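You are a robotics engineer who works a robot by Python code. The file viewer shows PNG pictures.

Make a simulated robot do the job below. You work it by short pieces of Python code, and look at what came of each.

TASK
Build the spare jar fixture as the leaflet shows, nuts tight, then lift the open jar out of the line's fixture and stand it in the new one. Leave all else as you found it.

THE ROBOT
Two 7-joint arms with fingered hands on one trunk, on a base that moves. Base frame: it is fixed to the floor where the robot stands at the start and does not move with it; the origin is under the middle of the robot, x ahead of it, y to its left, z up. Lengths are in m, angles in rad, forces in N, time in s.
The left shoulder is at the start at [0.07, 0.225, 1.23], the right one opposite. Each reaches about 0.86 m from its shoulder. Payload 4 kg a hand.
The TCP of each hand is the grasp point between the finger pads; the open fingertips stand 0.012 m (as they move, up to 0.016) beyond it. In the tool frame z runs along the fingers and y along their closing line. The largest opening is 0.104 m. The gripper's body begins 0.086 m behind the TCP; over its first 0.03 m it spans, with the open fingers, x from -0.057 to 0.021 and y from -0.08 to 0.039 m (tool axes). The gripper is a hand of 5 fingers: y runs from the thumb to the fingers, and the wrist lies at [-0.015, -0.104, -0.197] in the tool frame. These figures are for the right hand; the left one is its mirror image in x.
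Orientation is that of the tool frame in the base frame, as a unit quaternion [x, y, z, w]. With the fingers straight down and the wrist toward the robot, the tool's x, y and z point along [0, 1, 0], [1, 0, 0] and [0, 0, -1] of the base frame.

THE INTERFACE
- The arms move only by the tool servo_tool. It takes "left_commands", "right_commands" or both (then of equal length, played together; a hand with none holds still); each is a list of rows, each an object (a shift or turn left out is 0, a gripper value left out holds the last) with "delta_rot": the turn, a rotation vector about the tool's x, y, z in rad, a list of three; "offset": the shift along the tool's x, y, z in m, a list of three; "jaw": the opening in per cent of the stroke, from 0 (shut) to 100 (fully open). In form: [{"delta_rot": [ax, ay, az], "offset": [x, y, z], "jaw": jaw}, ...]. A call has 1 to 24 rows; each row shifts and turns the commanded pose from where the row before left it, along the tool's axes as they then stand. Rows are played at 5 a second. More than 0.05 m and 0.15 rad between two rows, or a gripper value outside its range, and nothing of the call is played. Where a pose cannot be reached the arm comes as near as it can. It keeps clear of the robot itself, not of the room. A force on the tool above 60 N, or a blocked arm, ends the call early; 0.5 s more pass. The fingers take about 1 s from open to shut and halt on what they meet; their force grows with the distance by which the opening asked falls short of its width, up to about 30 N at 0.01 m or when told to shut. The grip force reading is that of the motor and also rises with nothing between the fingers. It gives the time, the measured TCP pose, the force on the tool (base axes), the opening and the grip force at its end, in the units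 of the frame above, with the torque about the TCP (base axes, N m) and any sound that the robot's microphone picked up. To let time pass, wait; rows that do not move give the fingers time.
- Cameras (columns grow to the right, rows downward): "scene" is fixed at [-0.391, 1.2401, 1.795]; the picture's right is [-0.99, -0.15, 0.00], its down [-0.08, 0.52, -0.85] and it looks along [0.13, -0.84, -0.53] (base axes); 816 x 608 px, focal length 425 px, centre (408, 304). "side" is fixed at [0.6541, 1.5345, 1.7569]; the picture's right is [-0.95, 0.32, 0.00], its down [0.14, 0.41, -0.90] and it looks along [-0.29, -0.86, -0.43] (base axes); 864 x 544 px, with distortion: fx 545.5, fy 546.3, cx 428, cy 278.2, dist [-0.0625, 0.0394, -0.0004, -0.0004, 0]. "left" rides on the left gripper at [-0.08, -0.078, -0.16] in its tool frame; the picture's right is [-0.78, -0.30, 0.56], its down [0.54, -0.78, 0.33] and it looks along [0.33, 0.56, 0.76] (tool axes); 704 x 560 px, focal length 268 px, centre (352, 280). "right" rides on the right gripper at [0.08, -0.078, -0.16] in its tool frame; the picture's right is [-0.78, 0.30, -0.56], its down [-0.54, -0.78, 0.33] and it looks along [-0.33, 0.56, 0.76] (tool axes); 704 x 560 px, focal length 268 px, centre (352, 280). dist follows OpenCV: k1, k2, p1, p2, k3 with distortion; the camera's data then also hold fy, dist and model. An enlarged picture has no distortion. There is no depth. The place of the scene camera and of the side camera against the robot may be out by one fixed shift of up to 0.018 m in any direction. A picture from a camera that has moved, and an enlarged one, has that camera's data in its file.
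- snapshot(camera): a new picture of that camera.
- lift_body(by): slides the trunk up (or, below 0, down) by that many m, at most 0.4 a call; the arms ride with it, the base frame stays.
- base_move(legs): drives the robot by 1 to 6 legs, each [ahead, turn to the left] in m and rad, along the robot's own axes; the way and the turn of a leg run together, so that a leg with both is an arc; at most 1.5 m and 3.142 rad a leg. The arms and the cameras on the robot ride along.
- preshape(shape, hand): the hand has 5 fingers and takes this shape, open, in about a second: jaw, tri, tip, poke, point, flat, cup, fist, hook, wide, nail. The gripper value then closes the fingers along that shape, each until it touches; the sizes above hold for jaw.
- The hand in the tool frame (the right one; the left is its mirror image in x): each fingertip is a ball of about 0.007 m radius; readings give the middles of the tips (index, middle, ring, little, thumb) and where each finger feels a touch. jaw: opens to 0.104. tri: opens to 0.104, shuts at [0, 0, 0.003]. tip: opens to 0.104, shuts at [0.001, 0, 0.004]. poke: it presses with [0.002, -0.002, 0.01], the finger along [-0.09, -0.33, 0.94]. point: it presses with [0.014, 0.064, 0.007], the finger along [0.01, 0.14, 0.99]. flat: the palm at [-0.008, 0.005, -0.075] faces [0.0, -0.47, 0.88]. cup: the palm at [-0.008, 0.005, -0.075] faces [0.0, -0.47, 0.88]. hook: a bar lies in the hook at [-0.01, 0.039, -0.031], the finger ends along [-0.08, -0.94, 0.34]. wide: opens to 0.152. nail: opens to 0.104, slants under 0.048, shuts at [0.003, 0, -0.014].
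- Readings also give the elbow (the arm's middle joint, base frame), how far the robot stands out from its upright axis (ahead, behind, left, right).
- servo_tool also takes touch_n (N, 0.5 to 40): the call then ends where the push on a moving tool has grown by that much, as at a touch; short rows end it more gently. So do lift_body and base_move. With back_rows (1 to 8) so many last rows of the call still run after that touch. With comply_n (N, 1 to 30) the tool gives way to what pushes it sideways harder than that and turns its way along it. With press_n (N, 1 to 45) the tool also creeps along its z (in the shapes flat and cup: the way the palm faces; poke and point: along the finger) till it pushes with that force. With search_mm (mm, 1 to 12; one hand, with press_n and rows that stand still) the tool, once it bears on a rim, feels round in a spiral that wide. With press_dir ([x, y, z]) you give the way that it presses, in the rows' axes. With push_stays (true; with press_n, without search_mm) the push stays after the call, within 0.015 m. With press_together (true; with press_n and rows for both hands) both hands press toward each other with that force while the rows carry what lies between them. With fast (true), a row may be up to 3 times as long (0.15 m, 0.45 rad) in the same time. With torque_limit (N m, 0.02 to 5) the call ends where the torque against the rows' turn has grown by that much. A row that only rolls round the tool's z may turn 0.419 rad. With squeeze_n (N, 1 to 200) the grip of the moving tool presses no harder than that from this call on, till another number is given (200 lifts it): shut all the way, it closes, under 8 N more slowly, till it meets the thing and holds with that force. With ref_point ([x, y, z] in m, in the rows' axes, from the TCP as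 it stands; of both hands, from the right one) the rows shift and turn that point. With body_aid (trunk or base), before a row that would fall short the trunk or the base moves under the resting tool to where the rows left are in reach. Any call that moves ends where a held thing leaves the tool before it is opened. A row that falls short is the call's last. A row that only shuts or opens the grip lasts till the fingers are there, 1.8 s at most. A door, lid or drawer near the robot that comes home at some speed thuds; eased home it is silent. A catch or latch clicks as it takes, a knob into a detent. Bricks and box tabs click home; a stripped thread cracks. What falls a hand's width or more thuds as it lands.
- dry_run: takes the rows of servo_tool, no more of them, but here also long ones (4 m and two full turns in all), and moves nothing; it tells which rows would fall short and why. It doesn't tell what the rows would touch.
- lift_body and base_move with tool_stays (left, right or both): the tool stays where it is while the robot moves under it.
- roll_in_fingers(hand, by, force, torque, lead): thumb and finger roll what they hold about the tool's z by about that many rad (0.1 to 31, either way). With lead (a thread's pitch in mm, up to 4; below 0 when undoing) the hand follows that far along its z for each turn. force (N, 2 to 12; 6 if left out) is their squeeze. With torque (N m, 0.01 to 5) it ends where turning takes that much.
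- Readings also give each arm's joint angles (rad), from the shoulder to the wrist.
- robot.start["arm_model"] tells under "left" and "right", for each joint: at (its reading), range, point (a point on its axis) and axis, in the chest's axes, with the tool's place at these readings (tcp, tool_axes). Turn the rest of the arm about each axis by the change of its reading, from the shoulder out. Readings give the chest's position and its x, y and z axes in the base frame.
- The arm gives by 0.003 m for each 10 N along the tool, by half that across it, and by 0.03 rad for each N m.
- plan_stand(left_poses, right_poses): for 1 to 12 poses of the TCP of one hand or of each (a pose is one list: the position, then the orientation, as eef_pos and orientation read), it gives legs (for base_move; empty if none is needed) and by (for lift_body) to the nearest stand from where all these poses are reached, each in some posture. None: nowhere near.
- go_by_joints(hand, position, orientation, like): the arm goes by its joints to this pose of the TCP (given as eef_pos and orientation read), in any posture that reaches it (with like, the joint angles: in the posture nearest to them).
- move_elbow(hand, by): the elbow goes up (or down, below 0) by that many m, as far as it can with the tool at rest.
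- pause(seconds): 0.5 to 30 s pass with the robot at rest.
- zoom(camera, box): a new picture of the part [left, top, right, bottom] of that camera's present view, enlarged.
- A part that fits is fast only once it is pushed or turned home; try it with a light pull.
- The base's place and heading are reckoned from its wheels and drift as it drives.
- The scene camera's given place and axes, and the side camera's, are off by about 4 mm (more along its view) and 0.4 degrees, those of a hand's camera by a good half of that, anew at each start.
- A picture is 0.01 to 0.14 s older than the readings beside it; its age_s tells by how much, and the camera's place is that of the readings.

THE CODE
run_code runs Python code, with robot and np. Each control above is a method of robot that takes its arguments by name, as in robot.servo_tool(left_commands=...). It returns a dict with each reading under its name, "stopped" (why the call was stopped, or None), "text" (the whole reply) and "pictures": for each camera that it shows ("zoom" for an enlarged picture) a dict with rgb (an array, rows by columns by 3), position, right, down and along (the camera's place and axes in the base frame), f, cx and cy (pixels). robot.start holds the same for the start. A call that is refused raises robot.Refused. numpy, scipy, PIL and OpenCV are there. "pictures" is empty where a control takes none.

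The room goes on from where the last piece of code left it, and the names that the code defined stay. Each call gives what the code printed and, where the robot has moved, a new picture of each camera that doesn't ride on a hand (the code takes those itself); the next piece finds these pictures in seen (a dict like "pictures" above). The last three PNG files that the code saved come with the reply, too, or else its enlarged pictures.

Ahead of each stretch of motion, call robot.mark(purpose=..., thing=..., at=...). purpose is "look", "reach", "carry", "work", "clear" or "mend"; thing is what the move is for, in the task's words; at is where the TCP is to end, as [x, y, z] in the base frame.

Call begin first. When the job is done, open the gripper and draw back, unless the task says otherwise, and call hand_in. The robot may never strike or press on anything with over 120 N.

Request:
begin()

```text
The code runs in /workdir/runs/start0.
time: 0.0
left_eef_pos: [0.4882, 0.1998, 1.0645]
left_orientation: [0.706, 0.708, 0.0, 0.0]
left_ft_force: [0.2, -0.2, -0.1]
left_moment: [-0.01, 0.02, 0.01]
left_gripper_width: 0.104
left_grip_force: 0.1
left_shape: jaw
left_fingertips: [[-0.0059, 0.0586, 0.0028], [0.0107, 0.0599, 0.0037], [0.0277, 0.0597, 0.0005], [0.0426, 0.0575, -0.0193], [0.0, -0.0594, 0.0013]]
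left_joint angles: [0.742, 0.564, -0.407, 2.236, 0.621, -2.011, 0.716]
left_elbow: [0.2758, 0.395, 1.0366]
right_eef_pos: [0.5361, -0.292, 1.1005]
right_orientation: [0.707, 0.707, 0.0, 0.0]
right_ft_force: [0.1, -0.3, -0.6]
right_moment: [-0.01, 0.01, -0.02]
right_gripper_width: 0.1034
right_grip_force: 0.2
right_shape: jaw
right_fingertips: [[0.0059, 0.0586, 0.0041], [-0.0111, 0.0592, 0.0043], [-0.0277, 0.0586, 0.0001], [-0.0436, 0.0568, -0.0187], [0.0, -0.0597, 0.002]]
right_joint angles: [1.096, 1.051, -0.754, 2.012, -2.091, 1.566, -2.398]
right_elbow: [0.2354, -0.5057, 1.1625]
trunk travel left (down, up): [-0.725, 0.215]
robot x, y, heading: [0.0011, -0.0025, 0.003]
stands out: [0.612, 0.27, 0.469, 0.584]
chest position: [-0.0003, -0.0002, 1.2299]
chest axes: [[1.0, 0.0, -0.0002], [0.0, 1.0, 0.0001], [0.0002, -0.0001, 1.0]]
at 0 s; pictures: scene, side
```

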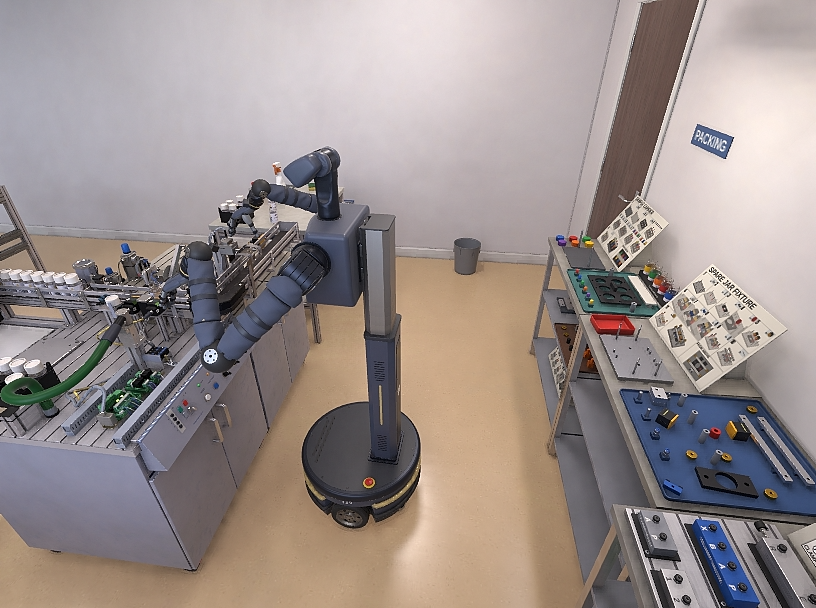

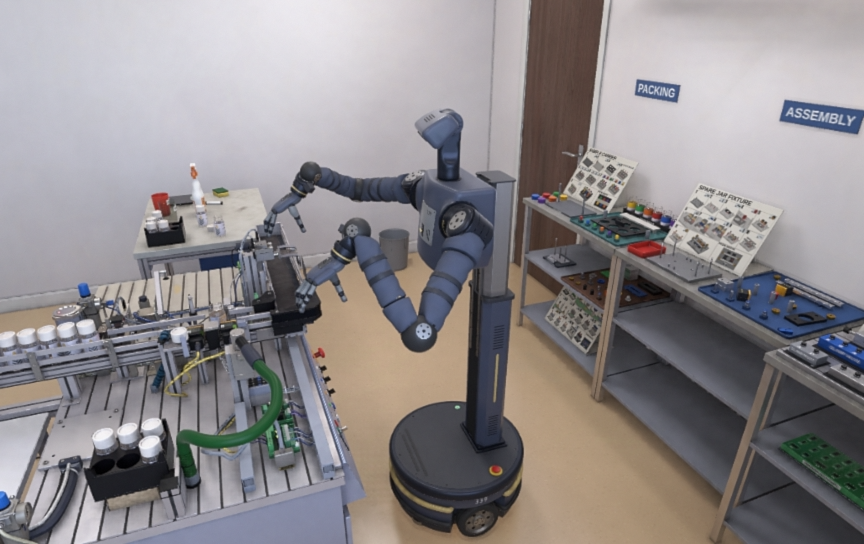

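```python
from PIL import Image
import cv2
def save(p,name,scale=1):
    im=Image.fromarray(np.asarray(p['rgb']).astype(np.uint8))
    if scale!=1: im=im.resize((int(im.width*scale),int(im.height*scale)),Image.LANCZOS)
    im.save(name)
def Z(cam,box,name=None):
    r=robot.zoom(camera=cam,box=box)
    p=r['pictures']['zoom']
    if name: save(p,name)
    return p
print(robot.start.keys())
a=Z('scene',[640,255,800,400],'a.png')
b=Z('side',[660,175,790,285],'b.png')
c=Z('scene',[610,370,816,530],'c.png')
print({k:v for k,v in a.items() if k!='rgb'}, a['rgb'].shape)
```

```text
dict_keys(['stopped', 'text', 'time', 'left_eef_pos', 'left_orientation', 'left_ft_force', 'left_moment', 'left_gripper_width', 'left_grip_force', 'left_shape', 'left_fingertips', 'left_joint angles', 'left_elbow', 'right_eef_pos', 'right_orientation', 'right_ft_force', 'right_moment', 'right_gripper_width', 'right_grip_force', 'right_shape', 'right_fingertips', 'right_joint angles', 'right_elbow', 'trunk travel left (down, up)', 'robot x, y, heading', 'stands out', 'chest position', 'chest axes', 'pictures', 'arm_model'])
{'position': array([-0.391 ,  1.2401,  1.795 ]), 'right': array([-0.988 , -0.1542,  0.    ]), 'down': array([-0.0812,  0.5206, -0.8499]), 'along': array([ 0.131 , -0.8398, -0.5269]), 'f': 1780.6, 'cx': -894.8, 'cy': 205.5, 'age_s': 0.095} (608, 816, 3)
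at 0 s; pictures: a.png, b.png, c.png
```

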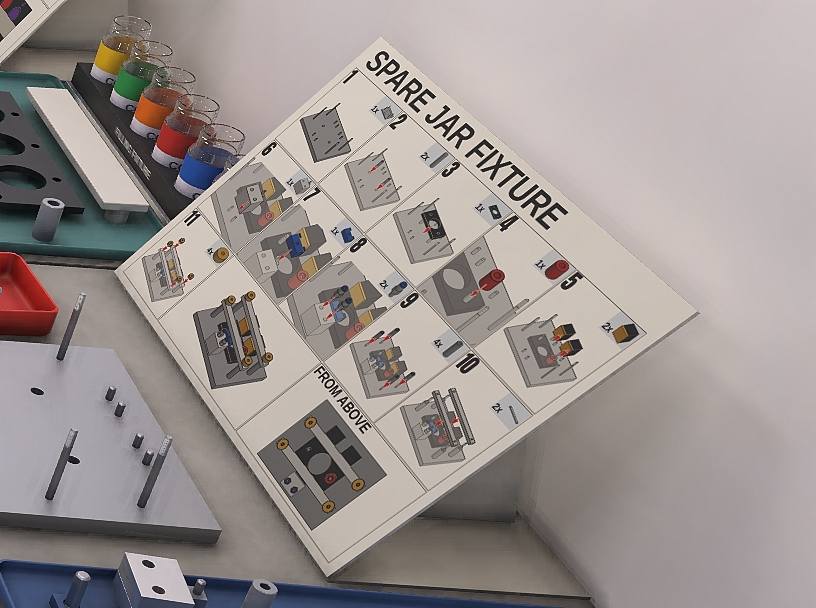

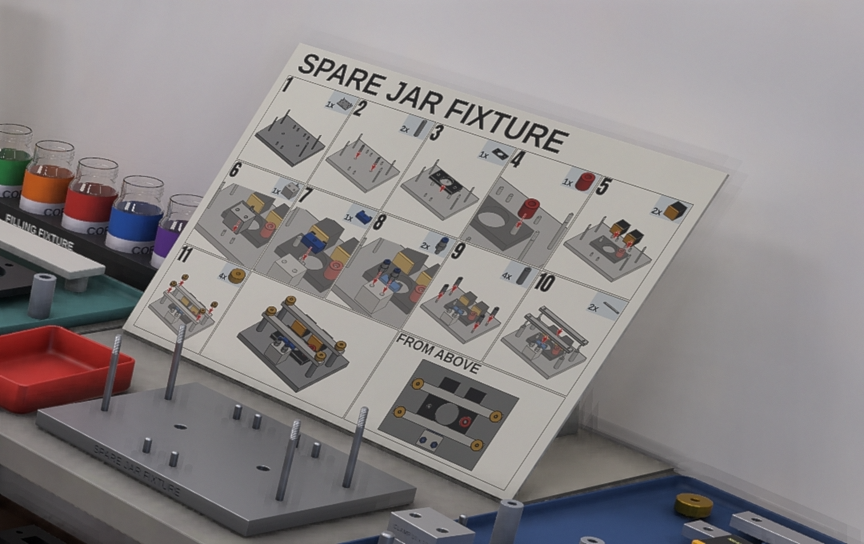

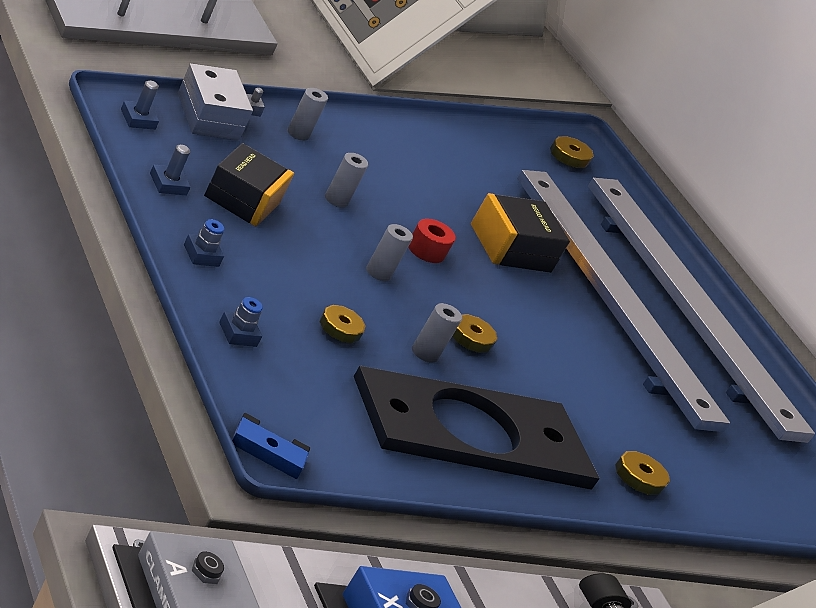

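```python
a=Z('side',[675,183,755,233],'a.png')
b=Z('side',[715,195,785,245],'b.png')
c=Z('side',[662,215,752,275],'c.png')
print({k:v for k,v in a.items() if k!='rgb'}, a['rgb'].shape)
```

```text
{'position': array([0.6541, 1.5345, 1.7569]), 'right': array([-0.9471,  0.3209,  0.    ]), 'down': array([ 0.1379,  0.4068, -0.903 ]), 'along': array([-0.2898, -0.8553, -0.4296]), 'f': 5647.8, 'cx': -2588.6, 'cy': 1009.5, 'age_s': 0.112} (544, 864, 3)
at 0 s; pictures: a.png, b.png, c.png
```

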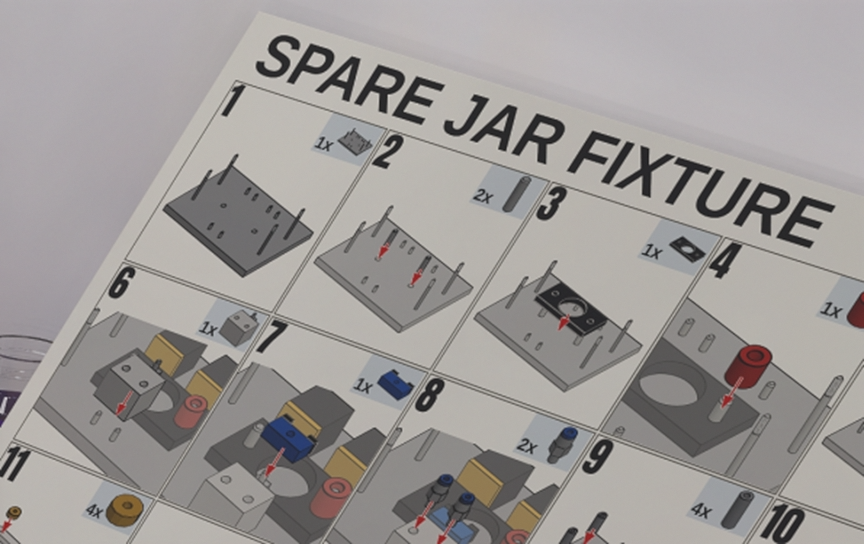

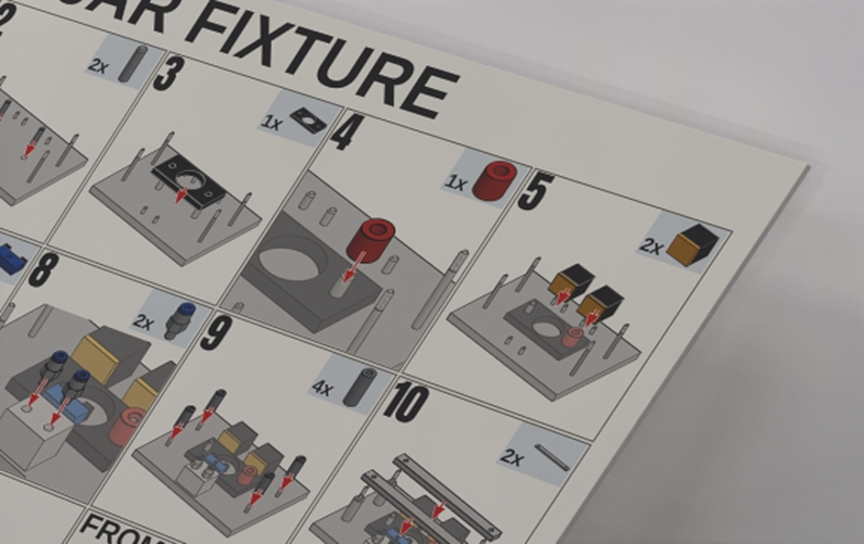

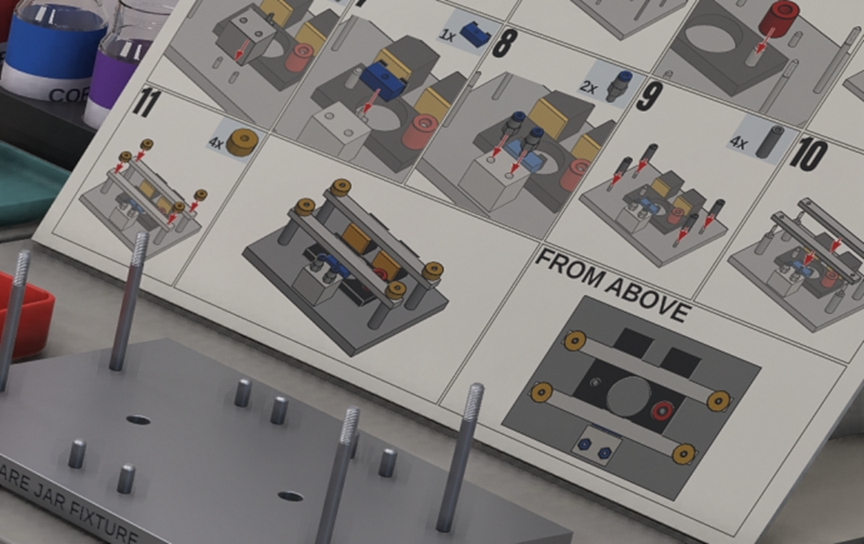

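```python
def ray(p,u,v):
    d=np.array(p['along'])+np.array(p['right'])*(u-p['cx'])/p['f']+np.array(p['down'])*(v-p['cy'])/p['f']
    return np.array(p['position']),d/np.linalg.norm(d)
def proj(p,X):
    X=np.asarray(X,float)-np.array(p['position'])
    z=X@np.array(p['along'])
    return np.stack([p['cx']+p['f']*(X@np.array(p['right']))/z, p['cy']+p['f']*(X@np.array(p['down']))/z],-1)
def tri(obs):
    A=np.zeros((3,3));b=np.zeros(3)
    rs=[ray(*o) for o in obs]
    for o,d in rs:
        M=np.eye(3)-np.outer(d,d);A+=M;b+=M@o
    X=np.linalg.solve(A,b)
    return X,[float(np.linalg.norm(np.cross(X-o,d))) for o,d in rs]
def onz(p,u,v,z):
    o,d=ray(p,u,v);return o+d*(z-o[2])/d[2]
sA=Z('scene',[640,255,800,400]); sB=Z('side',[660,175,790,285])
cs=[[(381,37),(299,42)],[(699,313),(728,173)],[(329,578),(522,501)],[(115,273),(123,327)]]
C=[]
for (a,b) in cs:
    X,e=tri([(sA,*a),(sB,*b)]);C.append(X);print(X.round(4),e)
def plane_img(p,O,U,V,w,h):
    uu,vv=np.meshgrid(np.linspace(0,1,w),np.linspace(0,1,h))
    X=O+uu[...,None]*U+vv[...,None]*V
    q=proj(p,X).astype(np.float32)
    return cv2.remap(np.asarray(p['rgb']).astype(np.uint8),q[...,0],q[...,1],cv2.INTER_CUBIC)
O=C[0];U=C[1]-C[0];V=C[3]-C[0]
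print(np.linalg.norm(U),np.linalg.norm(V))
def leaf(cam,u0,u1,v0,v1,name,w=1400):
    P=np.array([O+u*U+v*V for u in (u0,u1) for v in (v0,v1)])
    q=proj(robot.start['pictures'][cam],P)
    p=Z(cam,[int(q[:,0].min()-5),int(q[:,1].min()-5),int(q[:,0].max()+5),int(q[:,1].max()+5)])
    h=int(w*(v1-v0)*np.linalg.norm(V)/((u1-u0)*np.linalg.norm(U)))
    Image.fromarray(plane_img(p,O+u0*U+v0*V,(u1-u0)*U,(v1-v0)*V,w,h)).save(name)
leaf('side',0,0.62,0.1,0.68,'a.png')
leaf('side',0.38,1,0.1,0.68,'b.png')
leaf('side',0,1,0.6,1,'c.png',1600)
```

```text
[-1.2926 -0.346   1.0905] [0.0037372622534256224, 0.003737262253425466]
[-1.3134  0.0847  1.0944] [0.0046838915828569146, 0.004683891582856872]
[-1.1511  0.1131  0.8475] [0.0012084839436483214, 0.0012084839436482808]
[-1.136  -0.3271  0.8334] [0.0034493246117532645, 0.0034493246117531413]
0.4312107113629049 0.3016144416511095
at 0 s; pictures: a.png, b.png, c.png
```

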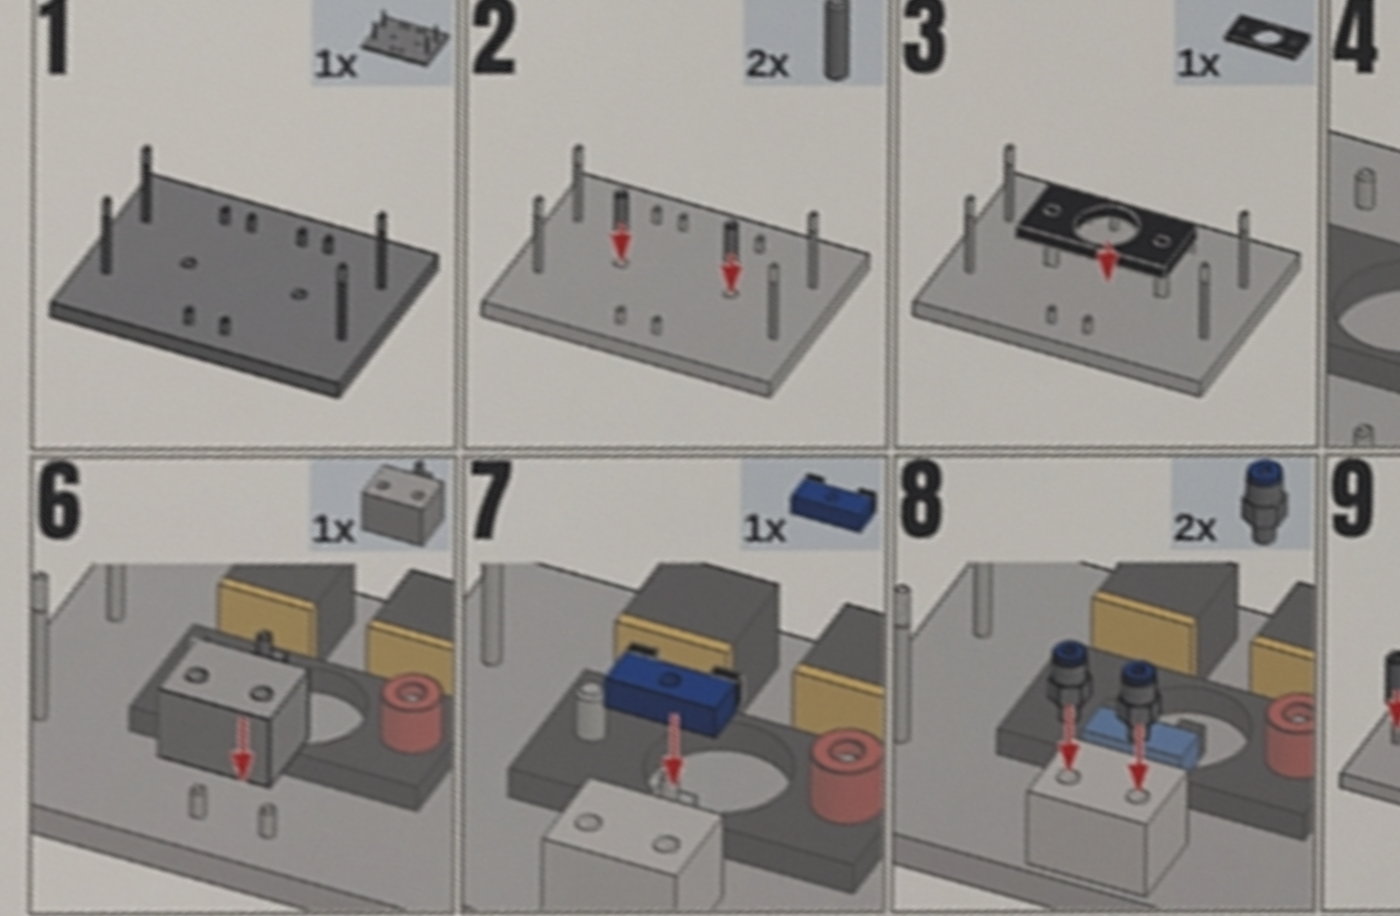

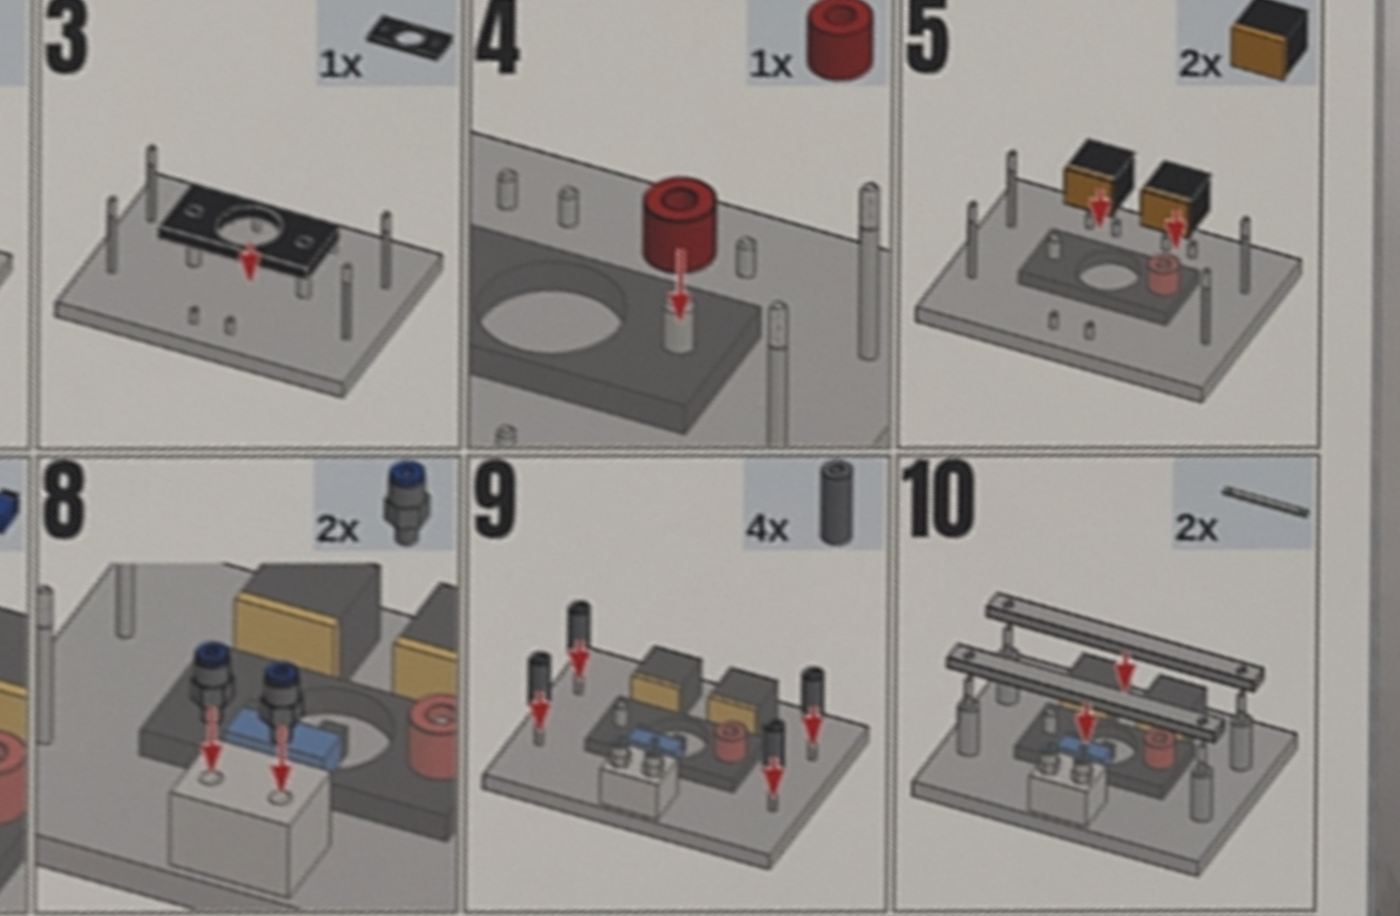

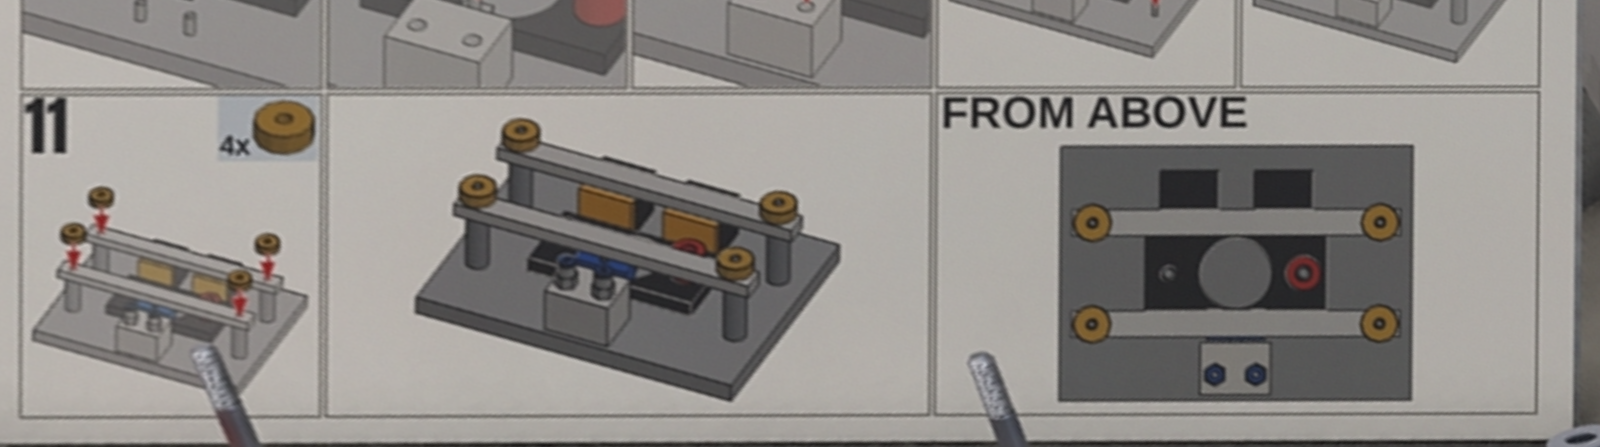

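```python
a=Z('side',[90,250,330,400],'a.png')
b=Z('scene',[60,230,260,380],'b.png')
c=Z('side',[130,290,270,378],'c.png')
```

```text
at 0 s; pictures: a.png, b.png, c.png
```

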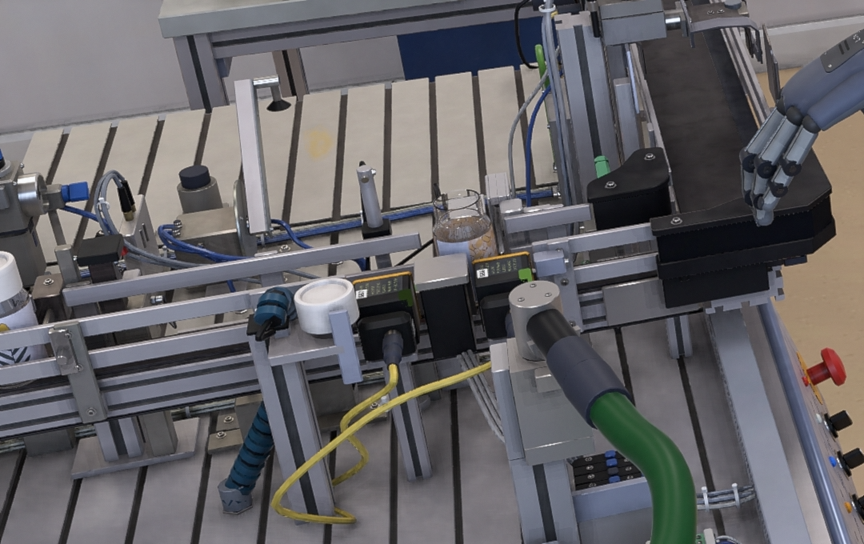

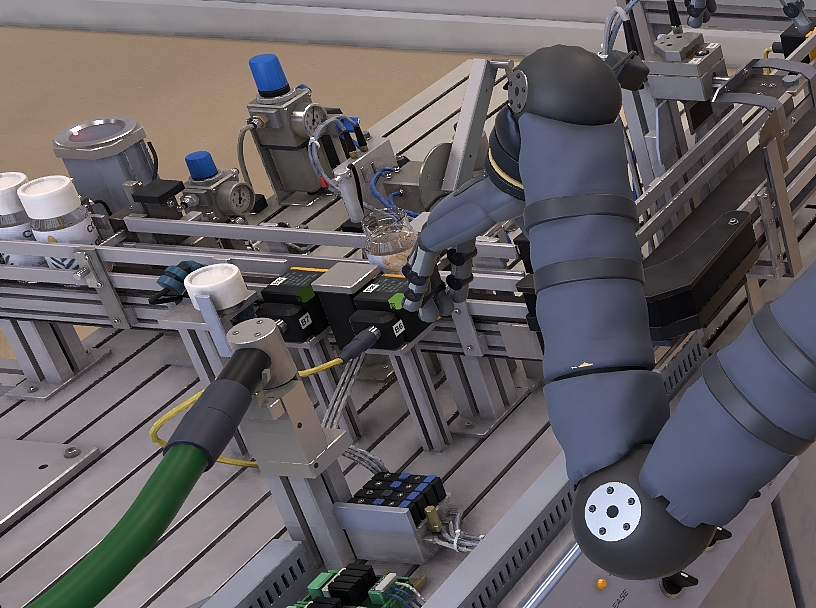

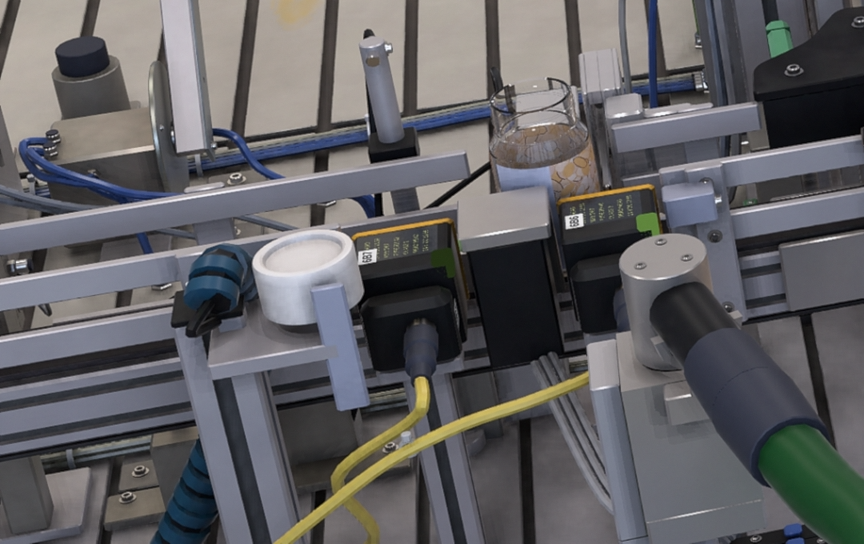

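```python
jarS=Z('side',[130,290,270,378]); jarC=Z('scene',[90,250,226,352],'c.png')
pS=Z('side',[640,225,740,293],'a.png')
pC=Z('scene',[590,315,690,390],'b.png')
```

```text
at 0 s; pictures: c.png, a.png, b.png
```

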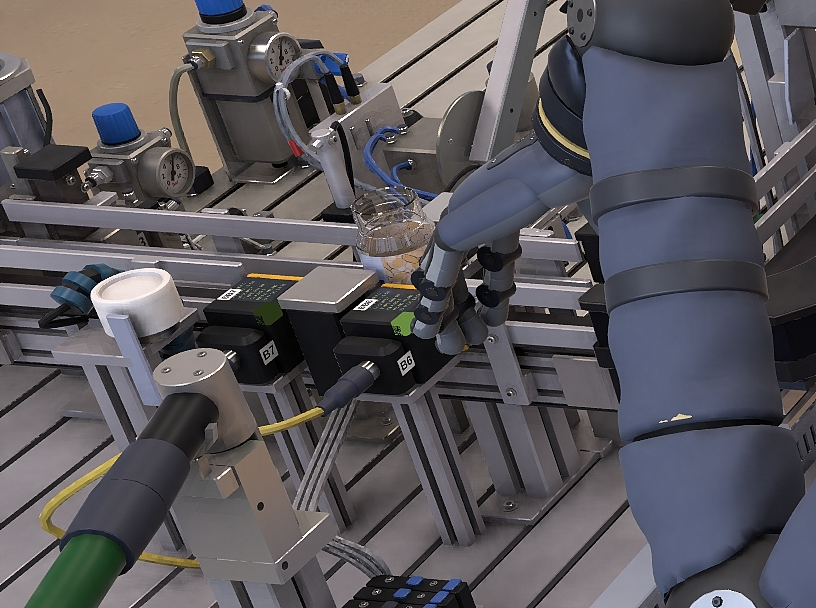

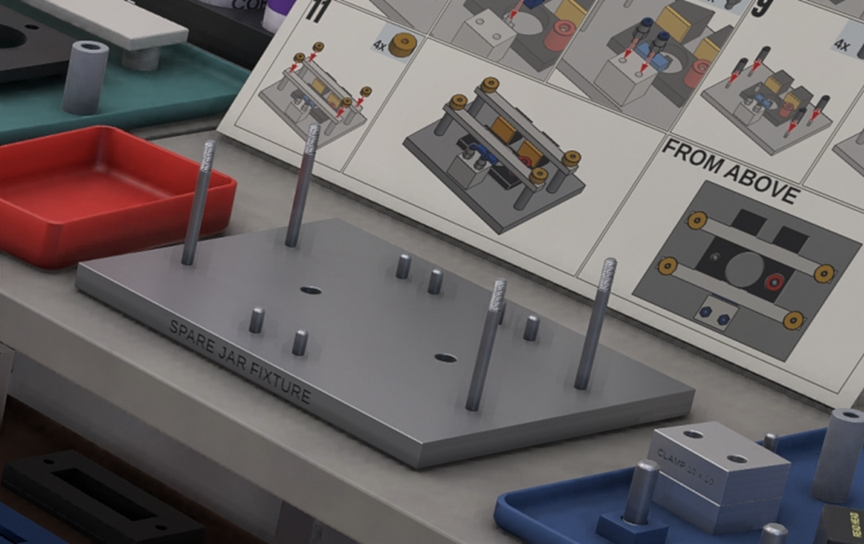

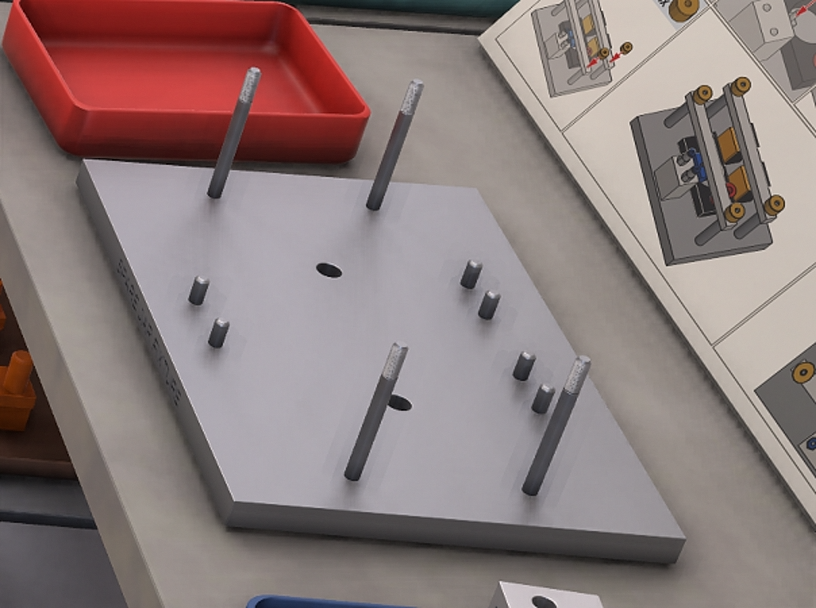

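```python
tS=Z('side',[692,252,864,352],'a.png')
tC1=Z('scene',[615,375,751,477],'b.png')
tC2=Z('scene',[680,400,816,520],'c.png')
```

```text
at 0 s; pictures: a.png, b.png, c.png
```

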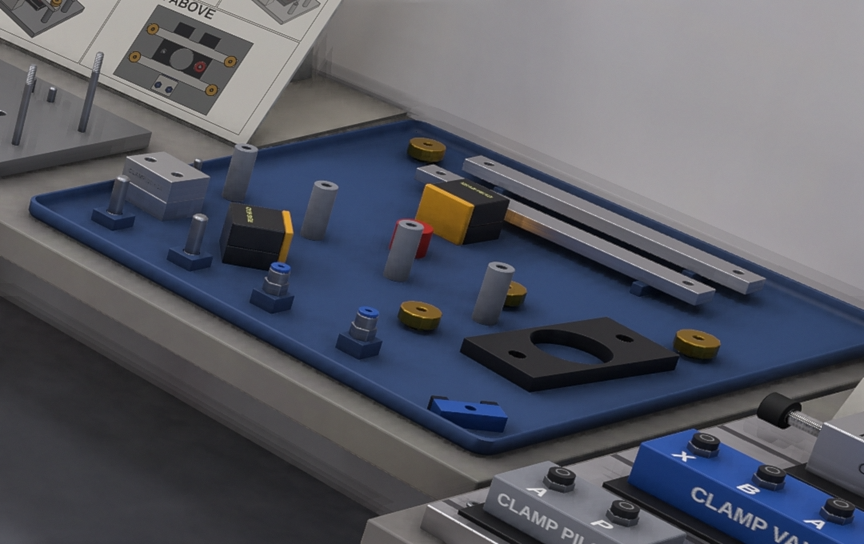

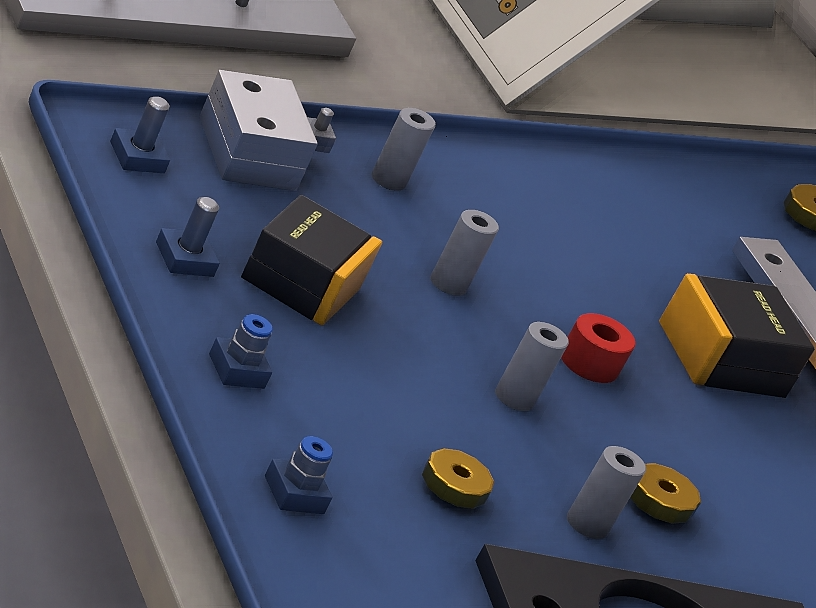

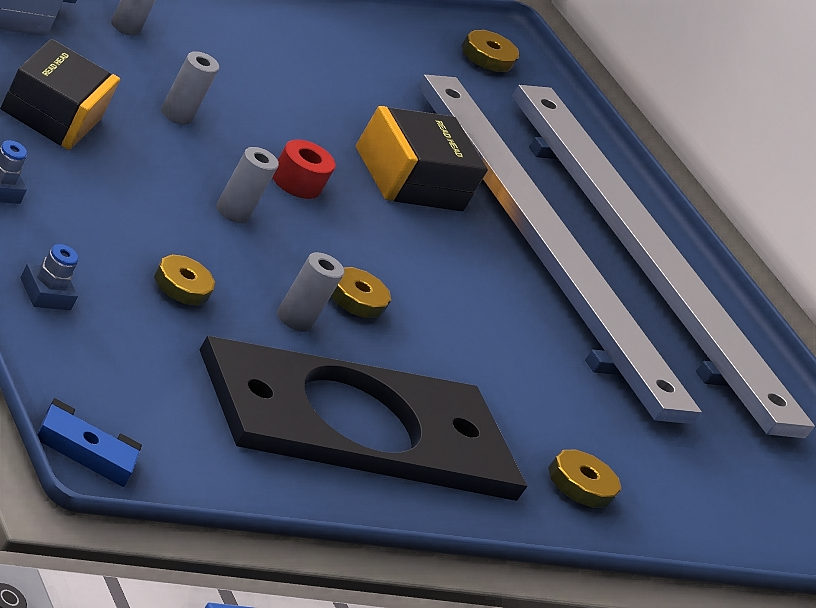

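```python
np.set_printoptions(precision=4,suppress=True,linewidth=150)
F={}
def T(name,*obs):
    X,e=tri(obs);F[name]=X;print(name,X.round(4),np.round(e,4))
T('pl_FL',(pS,78,262),(pC,83,159))
T('pl_FR',(pS,420,444),(pC,233,501))
T('pl_BR',(pS,694,389),(pC,685,538))
T('pl_BL',(pS,336,218),(pC,477,187))
T('pl_FRb',(pS,418,469),(pC,227,526))
T('studFL',(pS,210,142),(pC,254,70))
T('studBL',(pS,314,126),(pC,417,82))
T('studFR',(pS,501,281),(pC,399,346))
T('studBR',(pS,611,260),(pC,583,359))
T('holeL',(pS,310.5,290),(pC,328.5,270))
T('holeR',(pS,445.5,358),(pC,399,403))
T('pinC1',(pS,258,310),(pC,202,280))
T('pinC2',(pS,301,333),(pC,222,322))
T('pinH1',(pS,405,256),(pC,474,264))
T('pinH2',(pS,437,271),(pC,492,294))
T('pinH4',(pS,533,318),(pC,546,388))
T('dow1',(tS,122,177),(tC1,157,103))
T('dow2',(tS,200,216),(tC1,207,204))
T('fit1',(tS,281,266),(tC1,257,324))
T('fit2',(tS,368,311),(tC1,317,447))
T('cylh1',(tS,150,160),(tC1,252,86))
T('cylh2',(tS,176,173),(tC1,266,123))
T('cylpin',(tS,198,160),(tC1,327,112))
T('sp1',(tS,245,147),(tC1,418,118))
T('sp2',(tS,326,185),(tC1,480,221))
T('sp3',(tS,411,224),(tC1,549,334))
T('sp4',(tS,502,266),(tC1,624,460))
T('nut1',(tS,421,309),(tC1,461,470))
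T('nut3',(tS,427,144),(tC2,493,45))
T('nut4',(tS,698,338),(tC2,589,472))
T('nest1',(tS,518,354),(tC2,260,388))
T('nest2',(tS,624,338),(tC2,466,427))
T('jaw',(tS,470,408),(tC2,91,438))
T('r1a',(tS,436,173),(tC2,453,93))
T('r1b',(tS,689,287),(tC2,665,386))
T('r2a',(tS,484,163),(tC2,548,104))
T('r2b',(tS,739,275),(tC2,776,400))
T('jar',(jarS,532,96),(jarC,385,205))
```

```text
pl_FL [-0.911  -0.1727  0.844 ] [0.0017 0.0017]
pl_FR [-0.9172  0.0698  0.8453] [0.0017 0.0017]
pl_BR [-1.0917  0.0654  0.8463] [0.0023 0.0023]
pl_BL [-1.0876 -0.1794  0.8431] [0.0019 0.0019]
pl_FRb [-0.9177  0.0713  0.8326] [0.0014 0.0014]
studFL [-0.9649 -0.1533  0.9136] [0.0017 0.0017]
studBL [-1.0358 -0.1566  0.9124] [0.0018 0.0018]
studFR [-0.9691  0.0471  0.9152] [0.002 0.002]
studBR [-1.0394  0.0446  0.9155] [0.0021 0.0021]
holeL [-1.0001 -0.0997  0.8451] [0.002 0.002]
holeR [-1.0034 -0.0069  0.8453] [0.002 0.002]
pinC1 [-0.9355 -0.0672  0.8566] [0.0018 0.0018]
pinC2 [-0.9367 -0.0374  0.8563] [0.0016 0.0016]
pinH1 [-1.0578 -0.0983  0.8569] [0.0023 0.0023]
pinH2 [-1.0584 -0.0761  0.8573] [0.0023 0.0023]
pinH4 [-1.06   -0.0111  0.8576] [0.0022 0.0022]
dow1 [-0.9508  0.1693  0.8749] [0.0024 0.0024]
dow2 [-0.953   0.2413  0.8755] [0.0024 0.0024]
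fit1 [-0.9549  0.3135  0.8698] [0.0019 0.0019]
fit2 [-0.9576  0.3842  0.8693] [0.0019 0.0019]
cylh1 [-1.008   0.141   0.8682] [0.0019 0.0019]
cylh2 [-1.005   0.1697  0.8697] [0.0027 0.0027]
cylpin [-1.0381  0.158   0.8708] [0.0024 0.0024]
sp1 [-1.0775  0.1635  0.8782] [0.0028 0.0028]
sp2 [-1.0784  0.237   0.8795] [0.0024 0.0024]
sp3 [-1.0798  0.3093  0.8809] [0.0025 0.0025]
sp4 [-1.0798  0.3827  0.8829] [0.0024 0.0024]
nut1 [-1.0281  0.3713  0.8517] [0.002 0.002]
nut3 [-1.2769  0.1632  0.8502] [0.0032 0.0032]
nut4 [-1.1715  0.4678  0.8533] [0.0024 0.0024]
nest1 [-1.0358  0.4411  0.8514] [0.0018 0.0018]
nest2 [-1.1273  0.4482  0.8509] [0.0023 0.0023]
jaw [-0.9421  0.4833  0.8501] [0.0018 0.0018]
r1a [-1.2325  0.2093  0.8518] [0.0037 0.0037]
r1b [-1.2343  0.4123  0.8553] [0.0014 0.0014]
r2a [-1.2813  0.2108  0.8532] [0.0043 0.0043]
r2b [-1.2828  0.4133  0.8569] [0.002 0.002]
jar [ 0.7987 -0.0244  0.9912] [0.0041 0.0041]
at 0 s; pictures: none, as the robot has not moved
```

```python
import time
am=robot.start['arm_model']
import json
for k in am: print(k,json.dumps(am[k]))
sc=robot.start['pictures']['scene'];sd=robot.start['pictures']['side']
for n,(u,v) in dict(nb=(615,505),b1=(655,505),b2=(580,318),b3=(548,240)).items(): print(n,onz(sc,u,v,0.83))
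print(onz(sc,551,452,0.0),onz(sc,195,570,0.0))
r=robot.snapshot(camera='right');save(r['pictures']['right'],'a.png');print({k:v for k,v in r['pictures']['right'].items() if k!='rgb'})
r=robot.snapshot(camera='left');save(r['pictures']['left'],'b.png');print(r.keys())
```

```text
left {"at": [0.74246, 0.56339, -0.40701, 2.23664, 0.62064, -2.00975, 0.71506], "range": [[-1.15192, 2.96706], [-0.40143, 2.56563], [-2.56563, 2.56563], [0.03491, 2.51327], [-2.86234, 2.86234], [-2.00713, 2.00713], [-3.00197, 3.00197]], "point": [[0.0698, 0.1551, 0.0001], [0.0698, 0.2251, 0.0001], [0.1264, 0.2779, -0.0616], [0.2748, 0.3946, -0.1962], [0.3229, 0.3401, -0.1257], [0.3843, 0.215, 0.0325], [0.4173, 0.2151, -0.0115]], "axis": [[0.0, -1.0, 0.0001], [0.7367, 0.0, 0.6762], [-0.5717, -0.5341, 0.6228], [0.0401, -0.7764, -0.629], [-0.2913, 0.5931, -0.7506], [-0.5233, -0.7556, -0.394], [-0.6011, -0.0004, 0.7992]], "slides": [false, false, false, false, false, false, false], "tcp": [0.4885, 0.2001, -0.1649], "tool_axes": [[-0.0009, 1.0, -0.0002], [1.0, 0.0009, -0.0009], [-0.0009, -0.0002, -1.0]]}
right {"at": [1.09624, 1.05121, -0.75328, 2.01184, -2.09038, 1.56504, -2.39756], "range": [[-1.15192, 2.96706], [-0.40143, 2.56563], [-2.56563, 2.56563], [0.03491, 2.51327], [-2.86234, 2.86234], [-2.00713, 2.00713], [-3.00197, 3.00197]], "point": [[0.0698, -0.1549, 0.0001], [0.0698, -0.2249, 0.0001], [0.1135, -0.3109, -0.0224], [0.2328, -0.5046, -0.0672], [0.3067, -0.4502, -0.0246], [0.4311, -0.3073, 0.0678], [0.4642, -0.3073, 0.0239]], "axis": [[0.0, -1.0, 0.0001], [-0.4568, 0.0, -0.8896], [0.4416, -0.8681, -0.2267], [-0.2508, -0.3621, 0.8978], [0.5904, 0.6777, 0.4383], [-0.5414, 0.7353, -0.4077], [0.602, 0.0005, -0.7985]], "slides": [false, false, false, false, false, false, false], "tcp": [0.5356,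 -0.2922, -0.1294], "tool_axes": [[-0.0008, 1.0, 0.0], [1.0, 0.0008, 0.0002], [0.0002, 0.0, -1.0]]}
nb [-0.795   0.5457  0.83  ]
b1 [-0.8916  0.5306  0.83  ]
b2 [-0.8637 -0.2991  0.83  ]
b3 [-0.8325 -1.1047  0.83  ]
[-0.8925 -0.309   0.    ] [0.5845 0.5006 0.    ]
{'position': array([ 0.4574, -0.2132,  1.2597]), 'right': array([ 0.2983, -0.7761,  0.5556]), 'down': array([-0.7766, -0.5358, -0.3314]), 'along': array([ 0.5548, -0.3326, -0.7626]), 'f': 267.5, 'cx': 352.0, 'cy': 280.0, 'age_s': 0.039}
dict_keys(['stopped', 'text', 'taken', 'pictures'])
at 0 s; pictures: a.png, b.png
```

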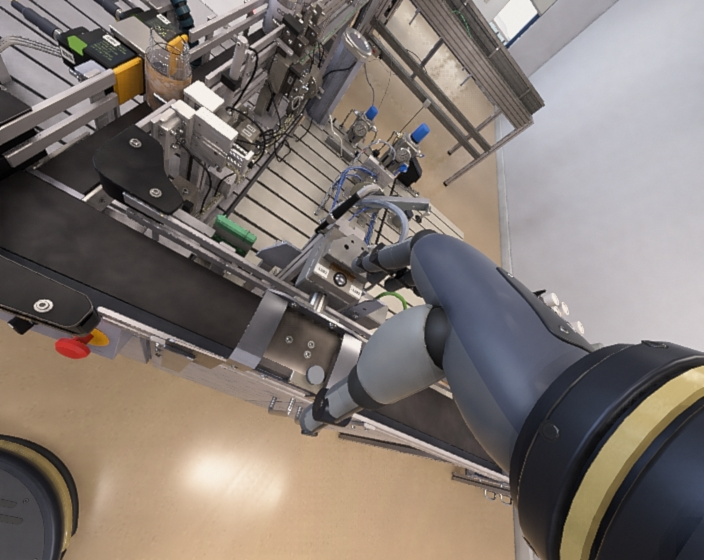

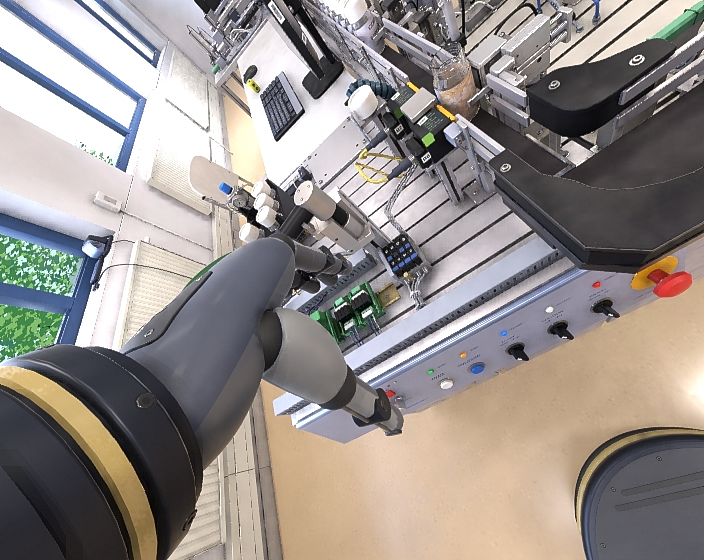

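```python
jarR=Z('right',[90,10,250,140],'a.png')
jarL=Z('left',[380,20,540,150],'b.png')
print(proj(jarR,F['jar']),proj(jarL,F['jar']))
```

```text
[461.4476 198.8826] [312.3694 120.2647]
at 0 s; pictures: a.png, b.png
```

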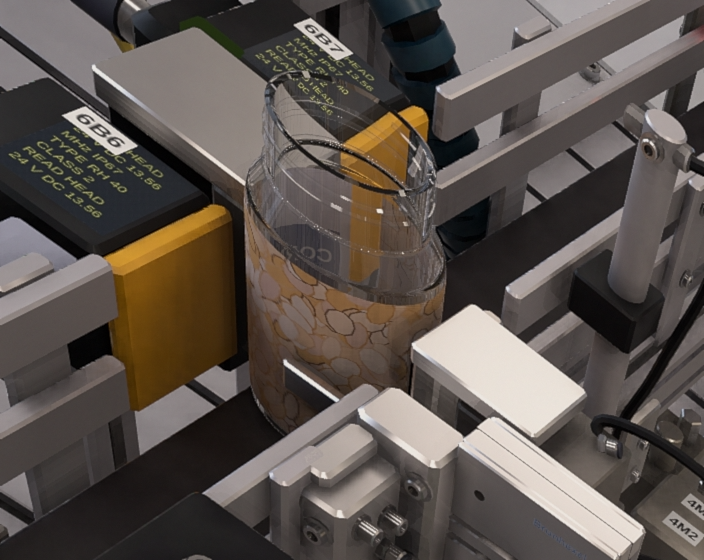

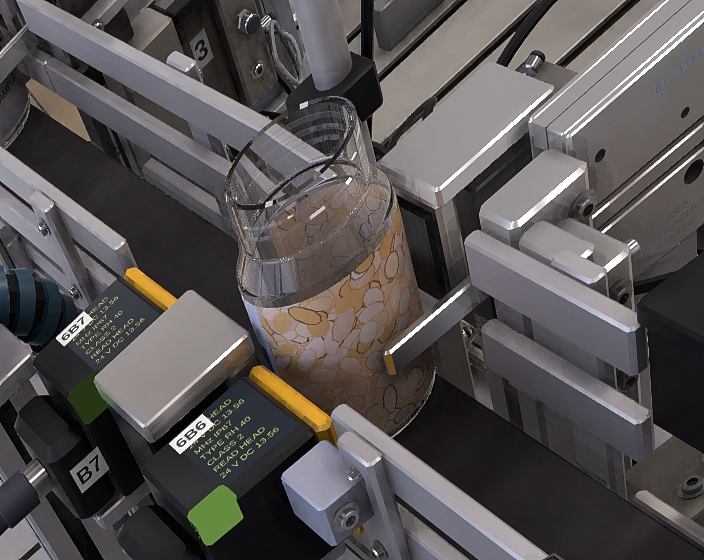

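```python
from scipy.spatial.transform import Rotation as Rot
from scipy.optimize import least_squares
T('jarH',(jarR,350,131),(jarL,293,152))
T('jar4',(jarR,350,131),(jarL,293,152),(jarS,532,96),(jarC,385,205))
def fk(hand,q):
    m=am[hand];P=np.array(m['point']);A=np.array(m['axis']);A=A/np.linalg.norm(A,axis=1)[:,None]
    dq=np.array(q)-np.array(m['at'])
    R=np.eye(3);t=np.zeros(3);pts=[]
    for i in range(7):
        pts.append(R@P[i]+t)
        Ri=Rot.from_rotvec(A[i]*dq[i]).as_matrix()
        t=R@(P[i]-Ri@P[i])+t;R=R@Ri
    return R@np.array(m['tcp'])+t, R@np.array(m['tool_axes']).T, np.array(pts)
def ik(hand,p,R,q0,marg=0.05,w=0.002):
    rg=np.array(am[hand]['range']);lo=rg[:,0]+marg;hi=rg[:,1]-marg
    q0=np.clip(q0,lo+1e-6,hi-1e-6)
    def f(q):
        pp,RR,_=fk(hand,q)
        return np.r_[pp-p,0.2*Rot.from_matrix(RR@R.T).as_rotvec(),w*(q-q0)]
    s=least_squares(f,q0,bounds=(lo,hi),max_nfev=60)
    return s.x,np.linalg.norm(s.fun[:6])
R0=np.array([[0,1,0],[1,0,0],[0,0,-1.]]).T
def Rz(a): return Rot.from_euler('z',a).as_matrix()
t0=time.time()
for hand in ['right']:
  for chest in [1.23,1.1]:
    for (fx,fy) in [(0.5,0.05),(0.5,-0.05),(0.45,-0.2),(0.45,-0.45),(0.75,-0.15),(0.75,-0.35),(0.65,-0.45)]:
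        out=[]
        for sgn in (1,-1):
            q=np.array(am[hand]['at']);last=None
            for a in range(0,181,15):
                q,e=ik(hand,np.array([fx,fy,0.86-chest]),Rz(np.radians(sgn*a))@R0,q)
                if e>0.002:break
                last=sgn*a
            out.append(last)
        print(chest,fx,fy,out)
print(time.time()-t0)
```

```text
jarH [ 0.7745 -0.0082  1.0033] [0.0005 0.0005]
jar4 [ 0.7882 -0.0087  0.9977] [0.0079 0.0048 0.009  0.007 ]
1.23 0.5 0.05 [60, -120]
1.23 0.5 -0.05 [60, -180]
1.23 0.45 -0.2 [45, -180]
1.23 0.45 -0.45 [0, -180]
1.23 0.75 -0.15 [15, -45]
1.23 0.75 -0.35 [0, -60]
1.23 0.65 -0.45 [0, -105]
1.1 0.5 0.05 [60, -180]
1.1 0.5 -0.05 [60, -180]
1.1 0.45 -0.2 [45, -180]
1.1 0.45 -0.45 [0, -180]
1.1 0.75 -0.15 [15, -60]
1.1 0.75 -0.35 [0, -75]
1.1 0.65 -0.45 [0, -120]
15.487135410308838
at 0 s; pictures: none, as the robot has not moved
```

```python
LOG=[]
def show(r,hand='right',extra=True):
    global S
    S=r;LOG.append({k:v for k,v in r.items() if k!='pictures'})
    print('t',r.get('time'),'stopped:',r.get('stopped'))
    for h in ([hand] if hand!='both' else ['left','right']):
        print(h,'pos',r[h+'_eef_pos'],'q',r[h+'_orientation'],'F',r[h+'_ft_force'],'M',r[h+'_moment'],'w',r[h+'_gripper_width'],'gf',r[h+'_grip_force'])
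    known=('time','left_','right_','trunk travel','robot x','stands out','chest ')
    for l in r['text'].split('\n'):
        if not l.startswith(known) or 'touch' in l or 'mean' in l: print('  |',l)
robot.mark(purpose='reach',thing='parts of the spare jar fixture on the bench',at=[-1.056,0.29,1.10])
r=robot.base_move(legs=[[-0.52,0],[0,3.1386]])
print(r['text']);S=r
```

```text
time: 10.4
left_eef_pos: [-0.9998, -0.2083, 1.0644]
left_orientation: [0.713, -0.701, 0.001, -0.001]
left_ft_force: [-0.8, -0.8, 0.0]
left_moment: [0.02, -0.01, -0.02]
left_gripper_width: 0.104
left_grip_force: 0.1
left_shape: jaw
left_fingertips: [[-0.0059, 0.0586, 0.0028], [0.0107, 0.0599, 0.0037], [0.0277, 0.0597, 0.0005], [0.0426, 0.0575, -0.0193], [0.0, -0.0594, 0.0013]]
left_joint angles: [0.744, 0.562, -0.408, 2.236, 0.62, -2.009, 0.716]
left_elbow: [-0.7837, -0.398, 1.0351]
right_eef_pos: [-1.055, 0.2829, 1.1011]
right_orientation: [0.714, -0.7, -0.001, 0.0]
right_ft_force: [-0.1, 1.3, 0.0]
right_moment: [-0.03, 0.0, -0.02]
right_gripper_width: 0.1034
right_grip_force: 0.0
right_shape: jaw
right_fingertips: [[0.0059, 0.0586, 0.0041], [-0.0111, 0.0592, 0.0043], [-0.0277, 0.0586, 0.0001], [-0.0436, 0.0568, -0.0187], [0.0, -0.0597, 0.002]]
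right_joint angles: [1.098, 1.052, -0.754, 2.012, -2.089, 1.566, -2.396]
right_elbow: [-0.7569, 0.5009, 1.1619]
trunk travel left (down, up): [-0.725, 0.215]
robot x, y, heading: [-0.5141, -0.0058, -3.127]
stands out: [0.612, 0.27, 0.469, 0.584]
chest position: [-0.5136, -0.0005, 1.2304]
chest axes: [[-0.9999, -0.0162, -0.0001], [0.0162, -0.9999, 0.0], [-0.0001, 0.0, 1.0]]
at 10 s; pictures: scene, side
```

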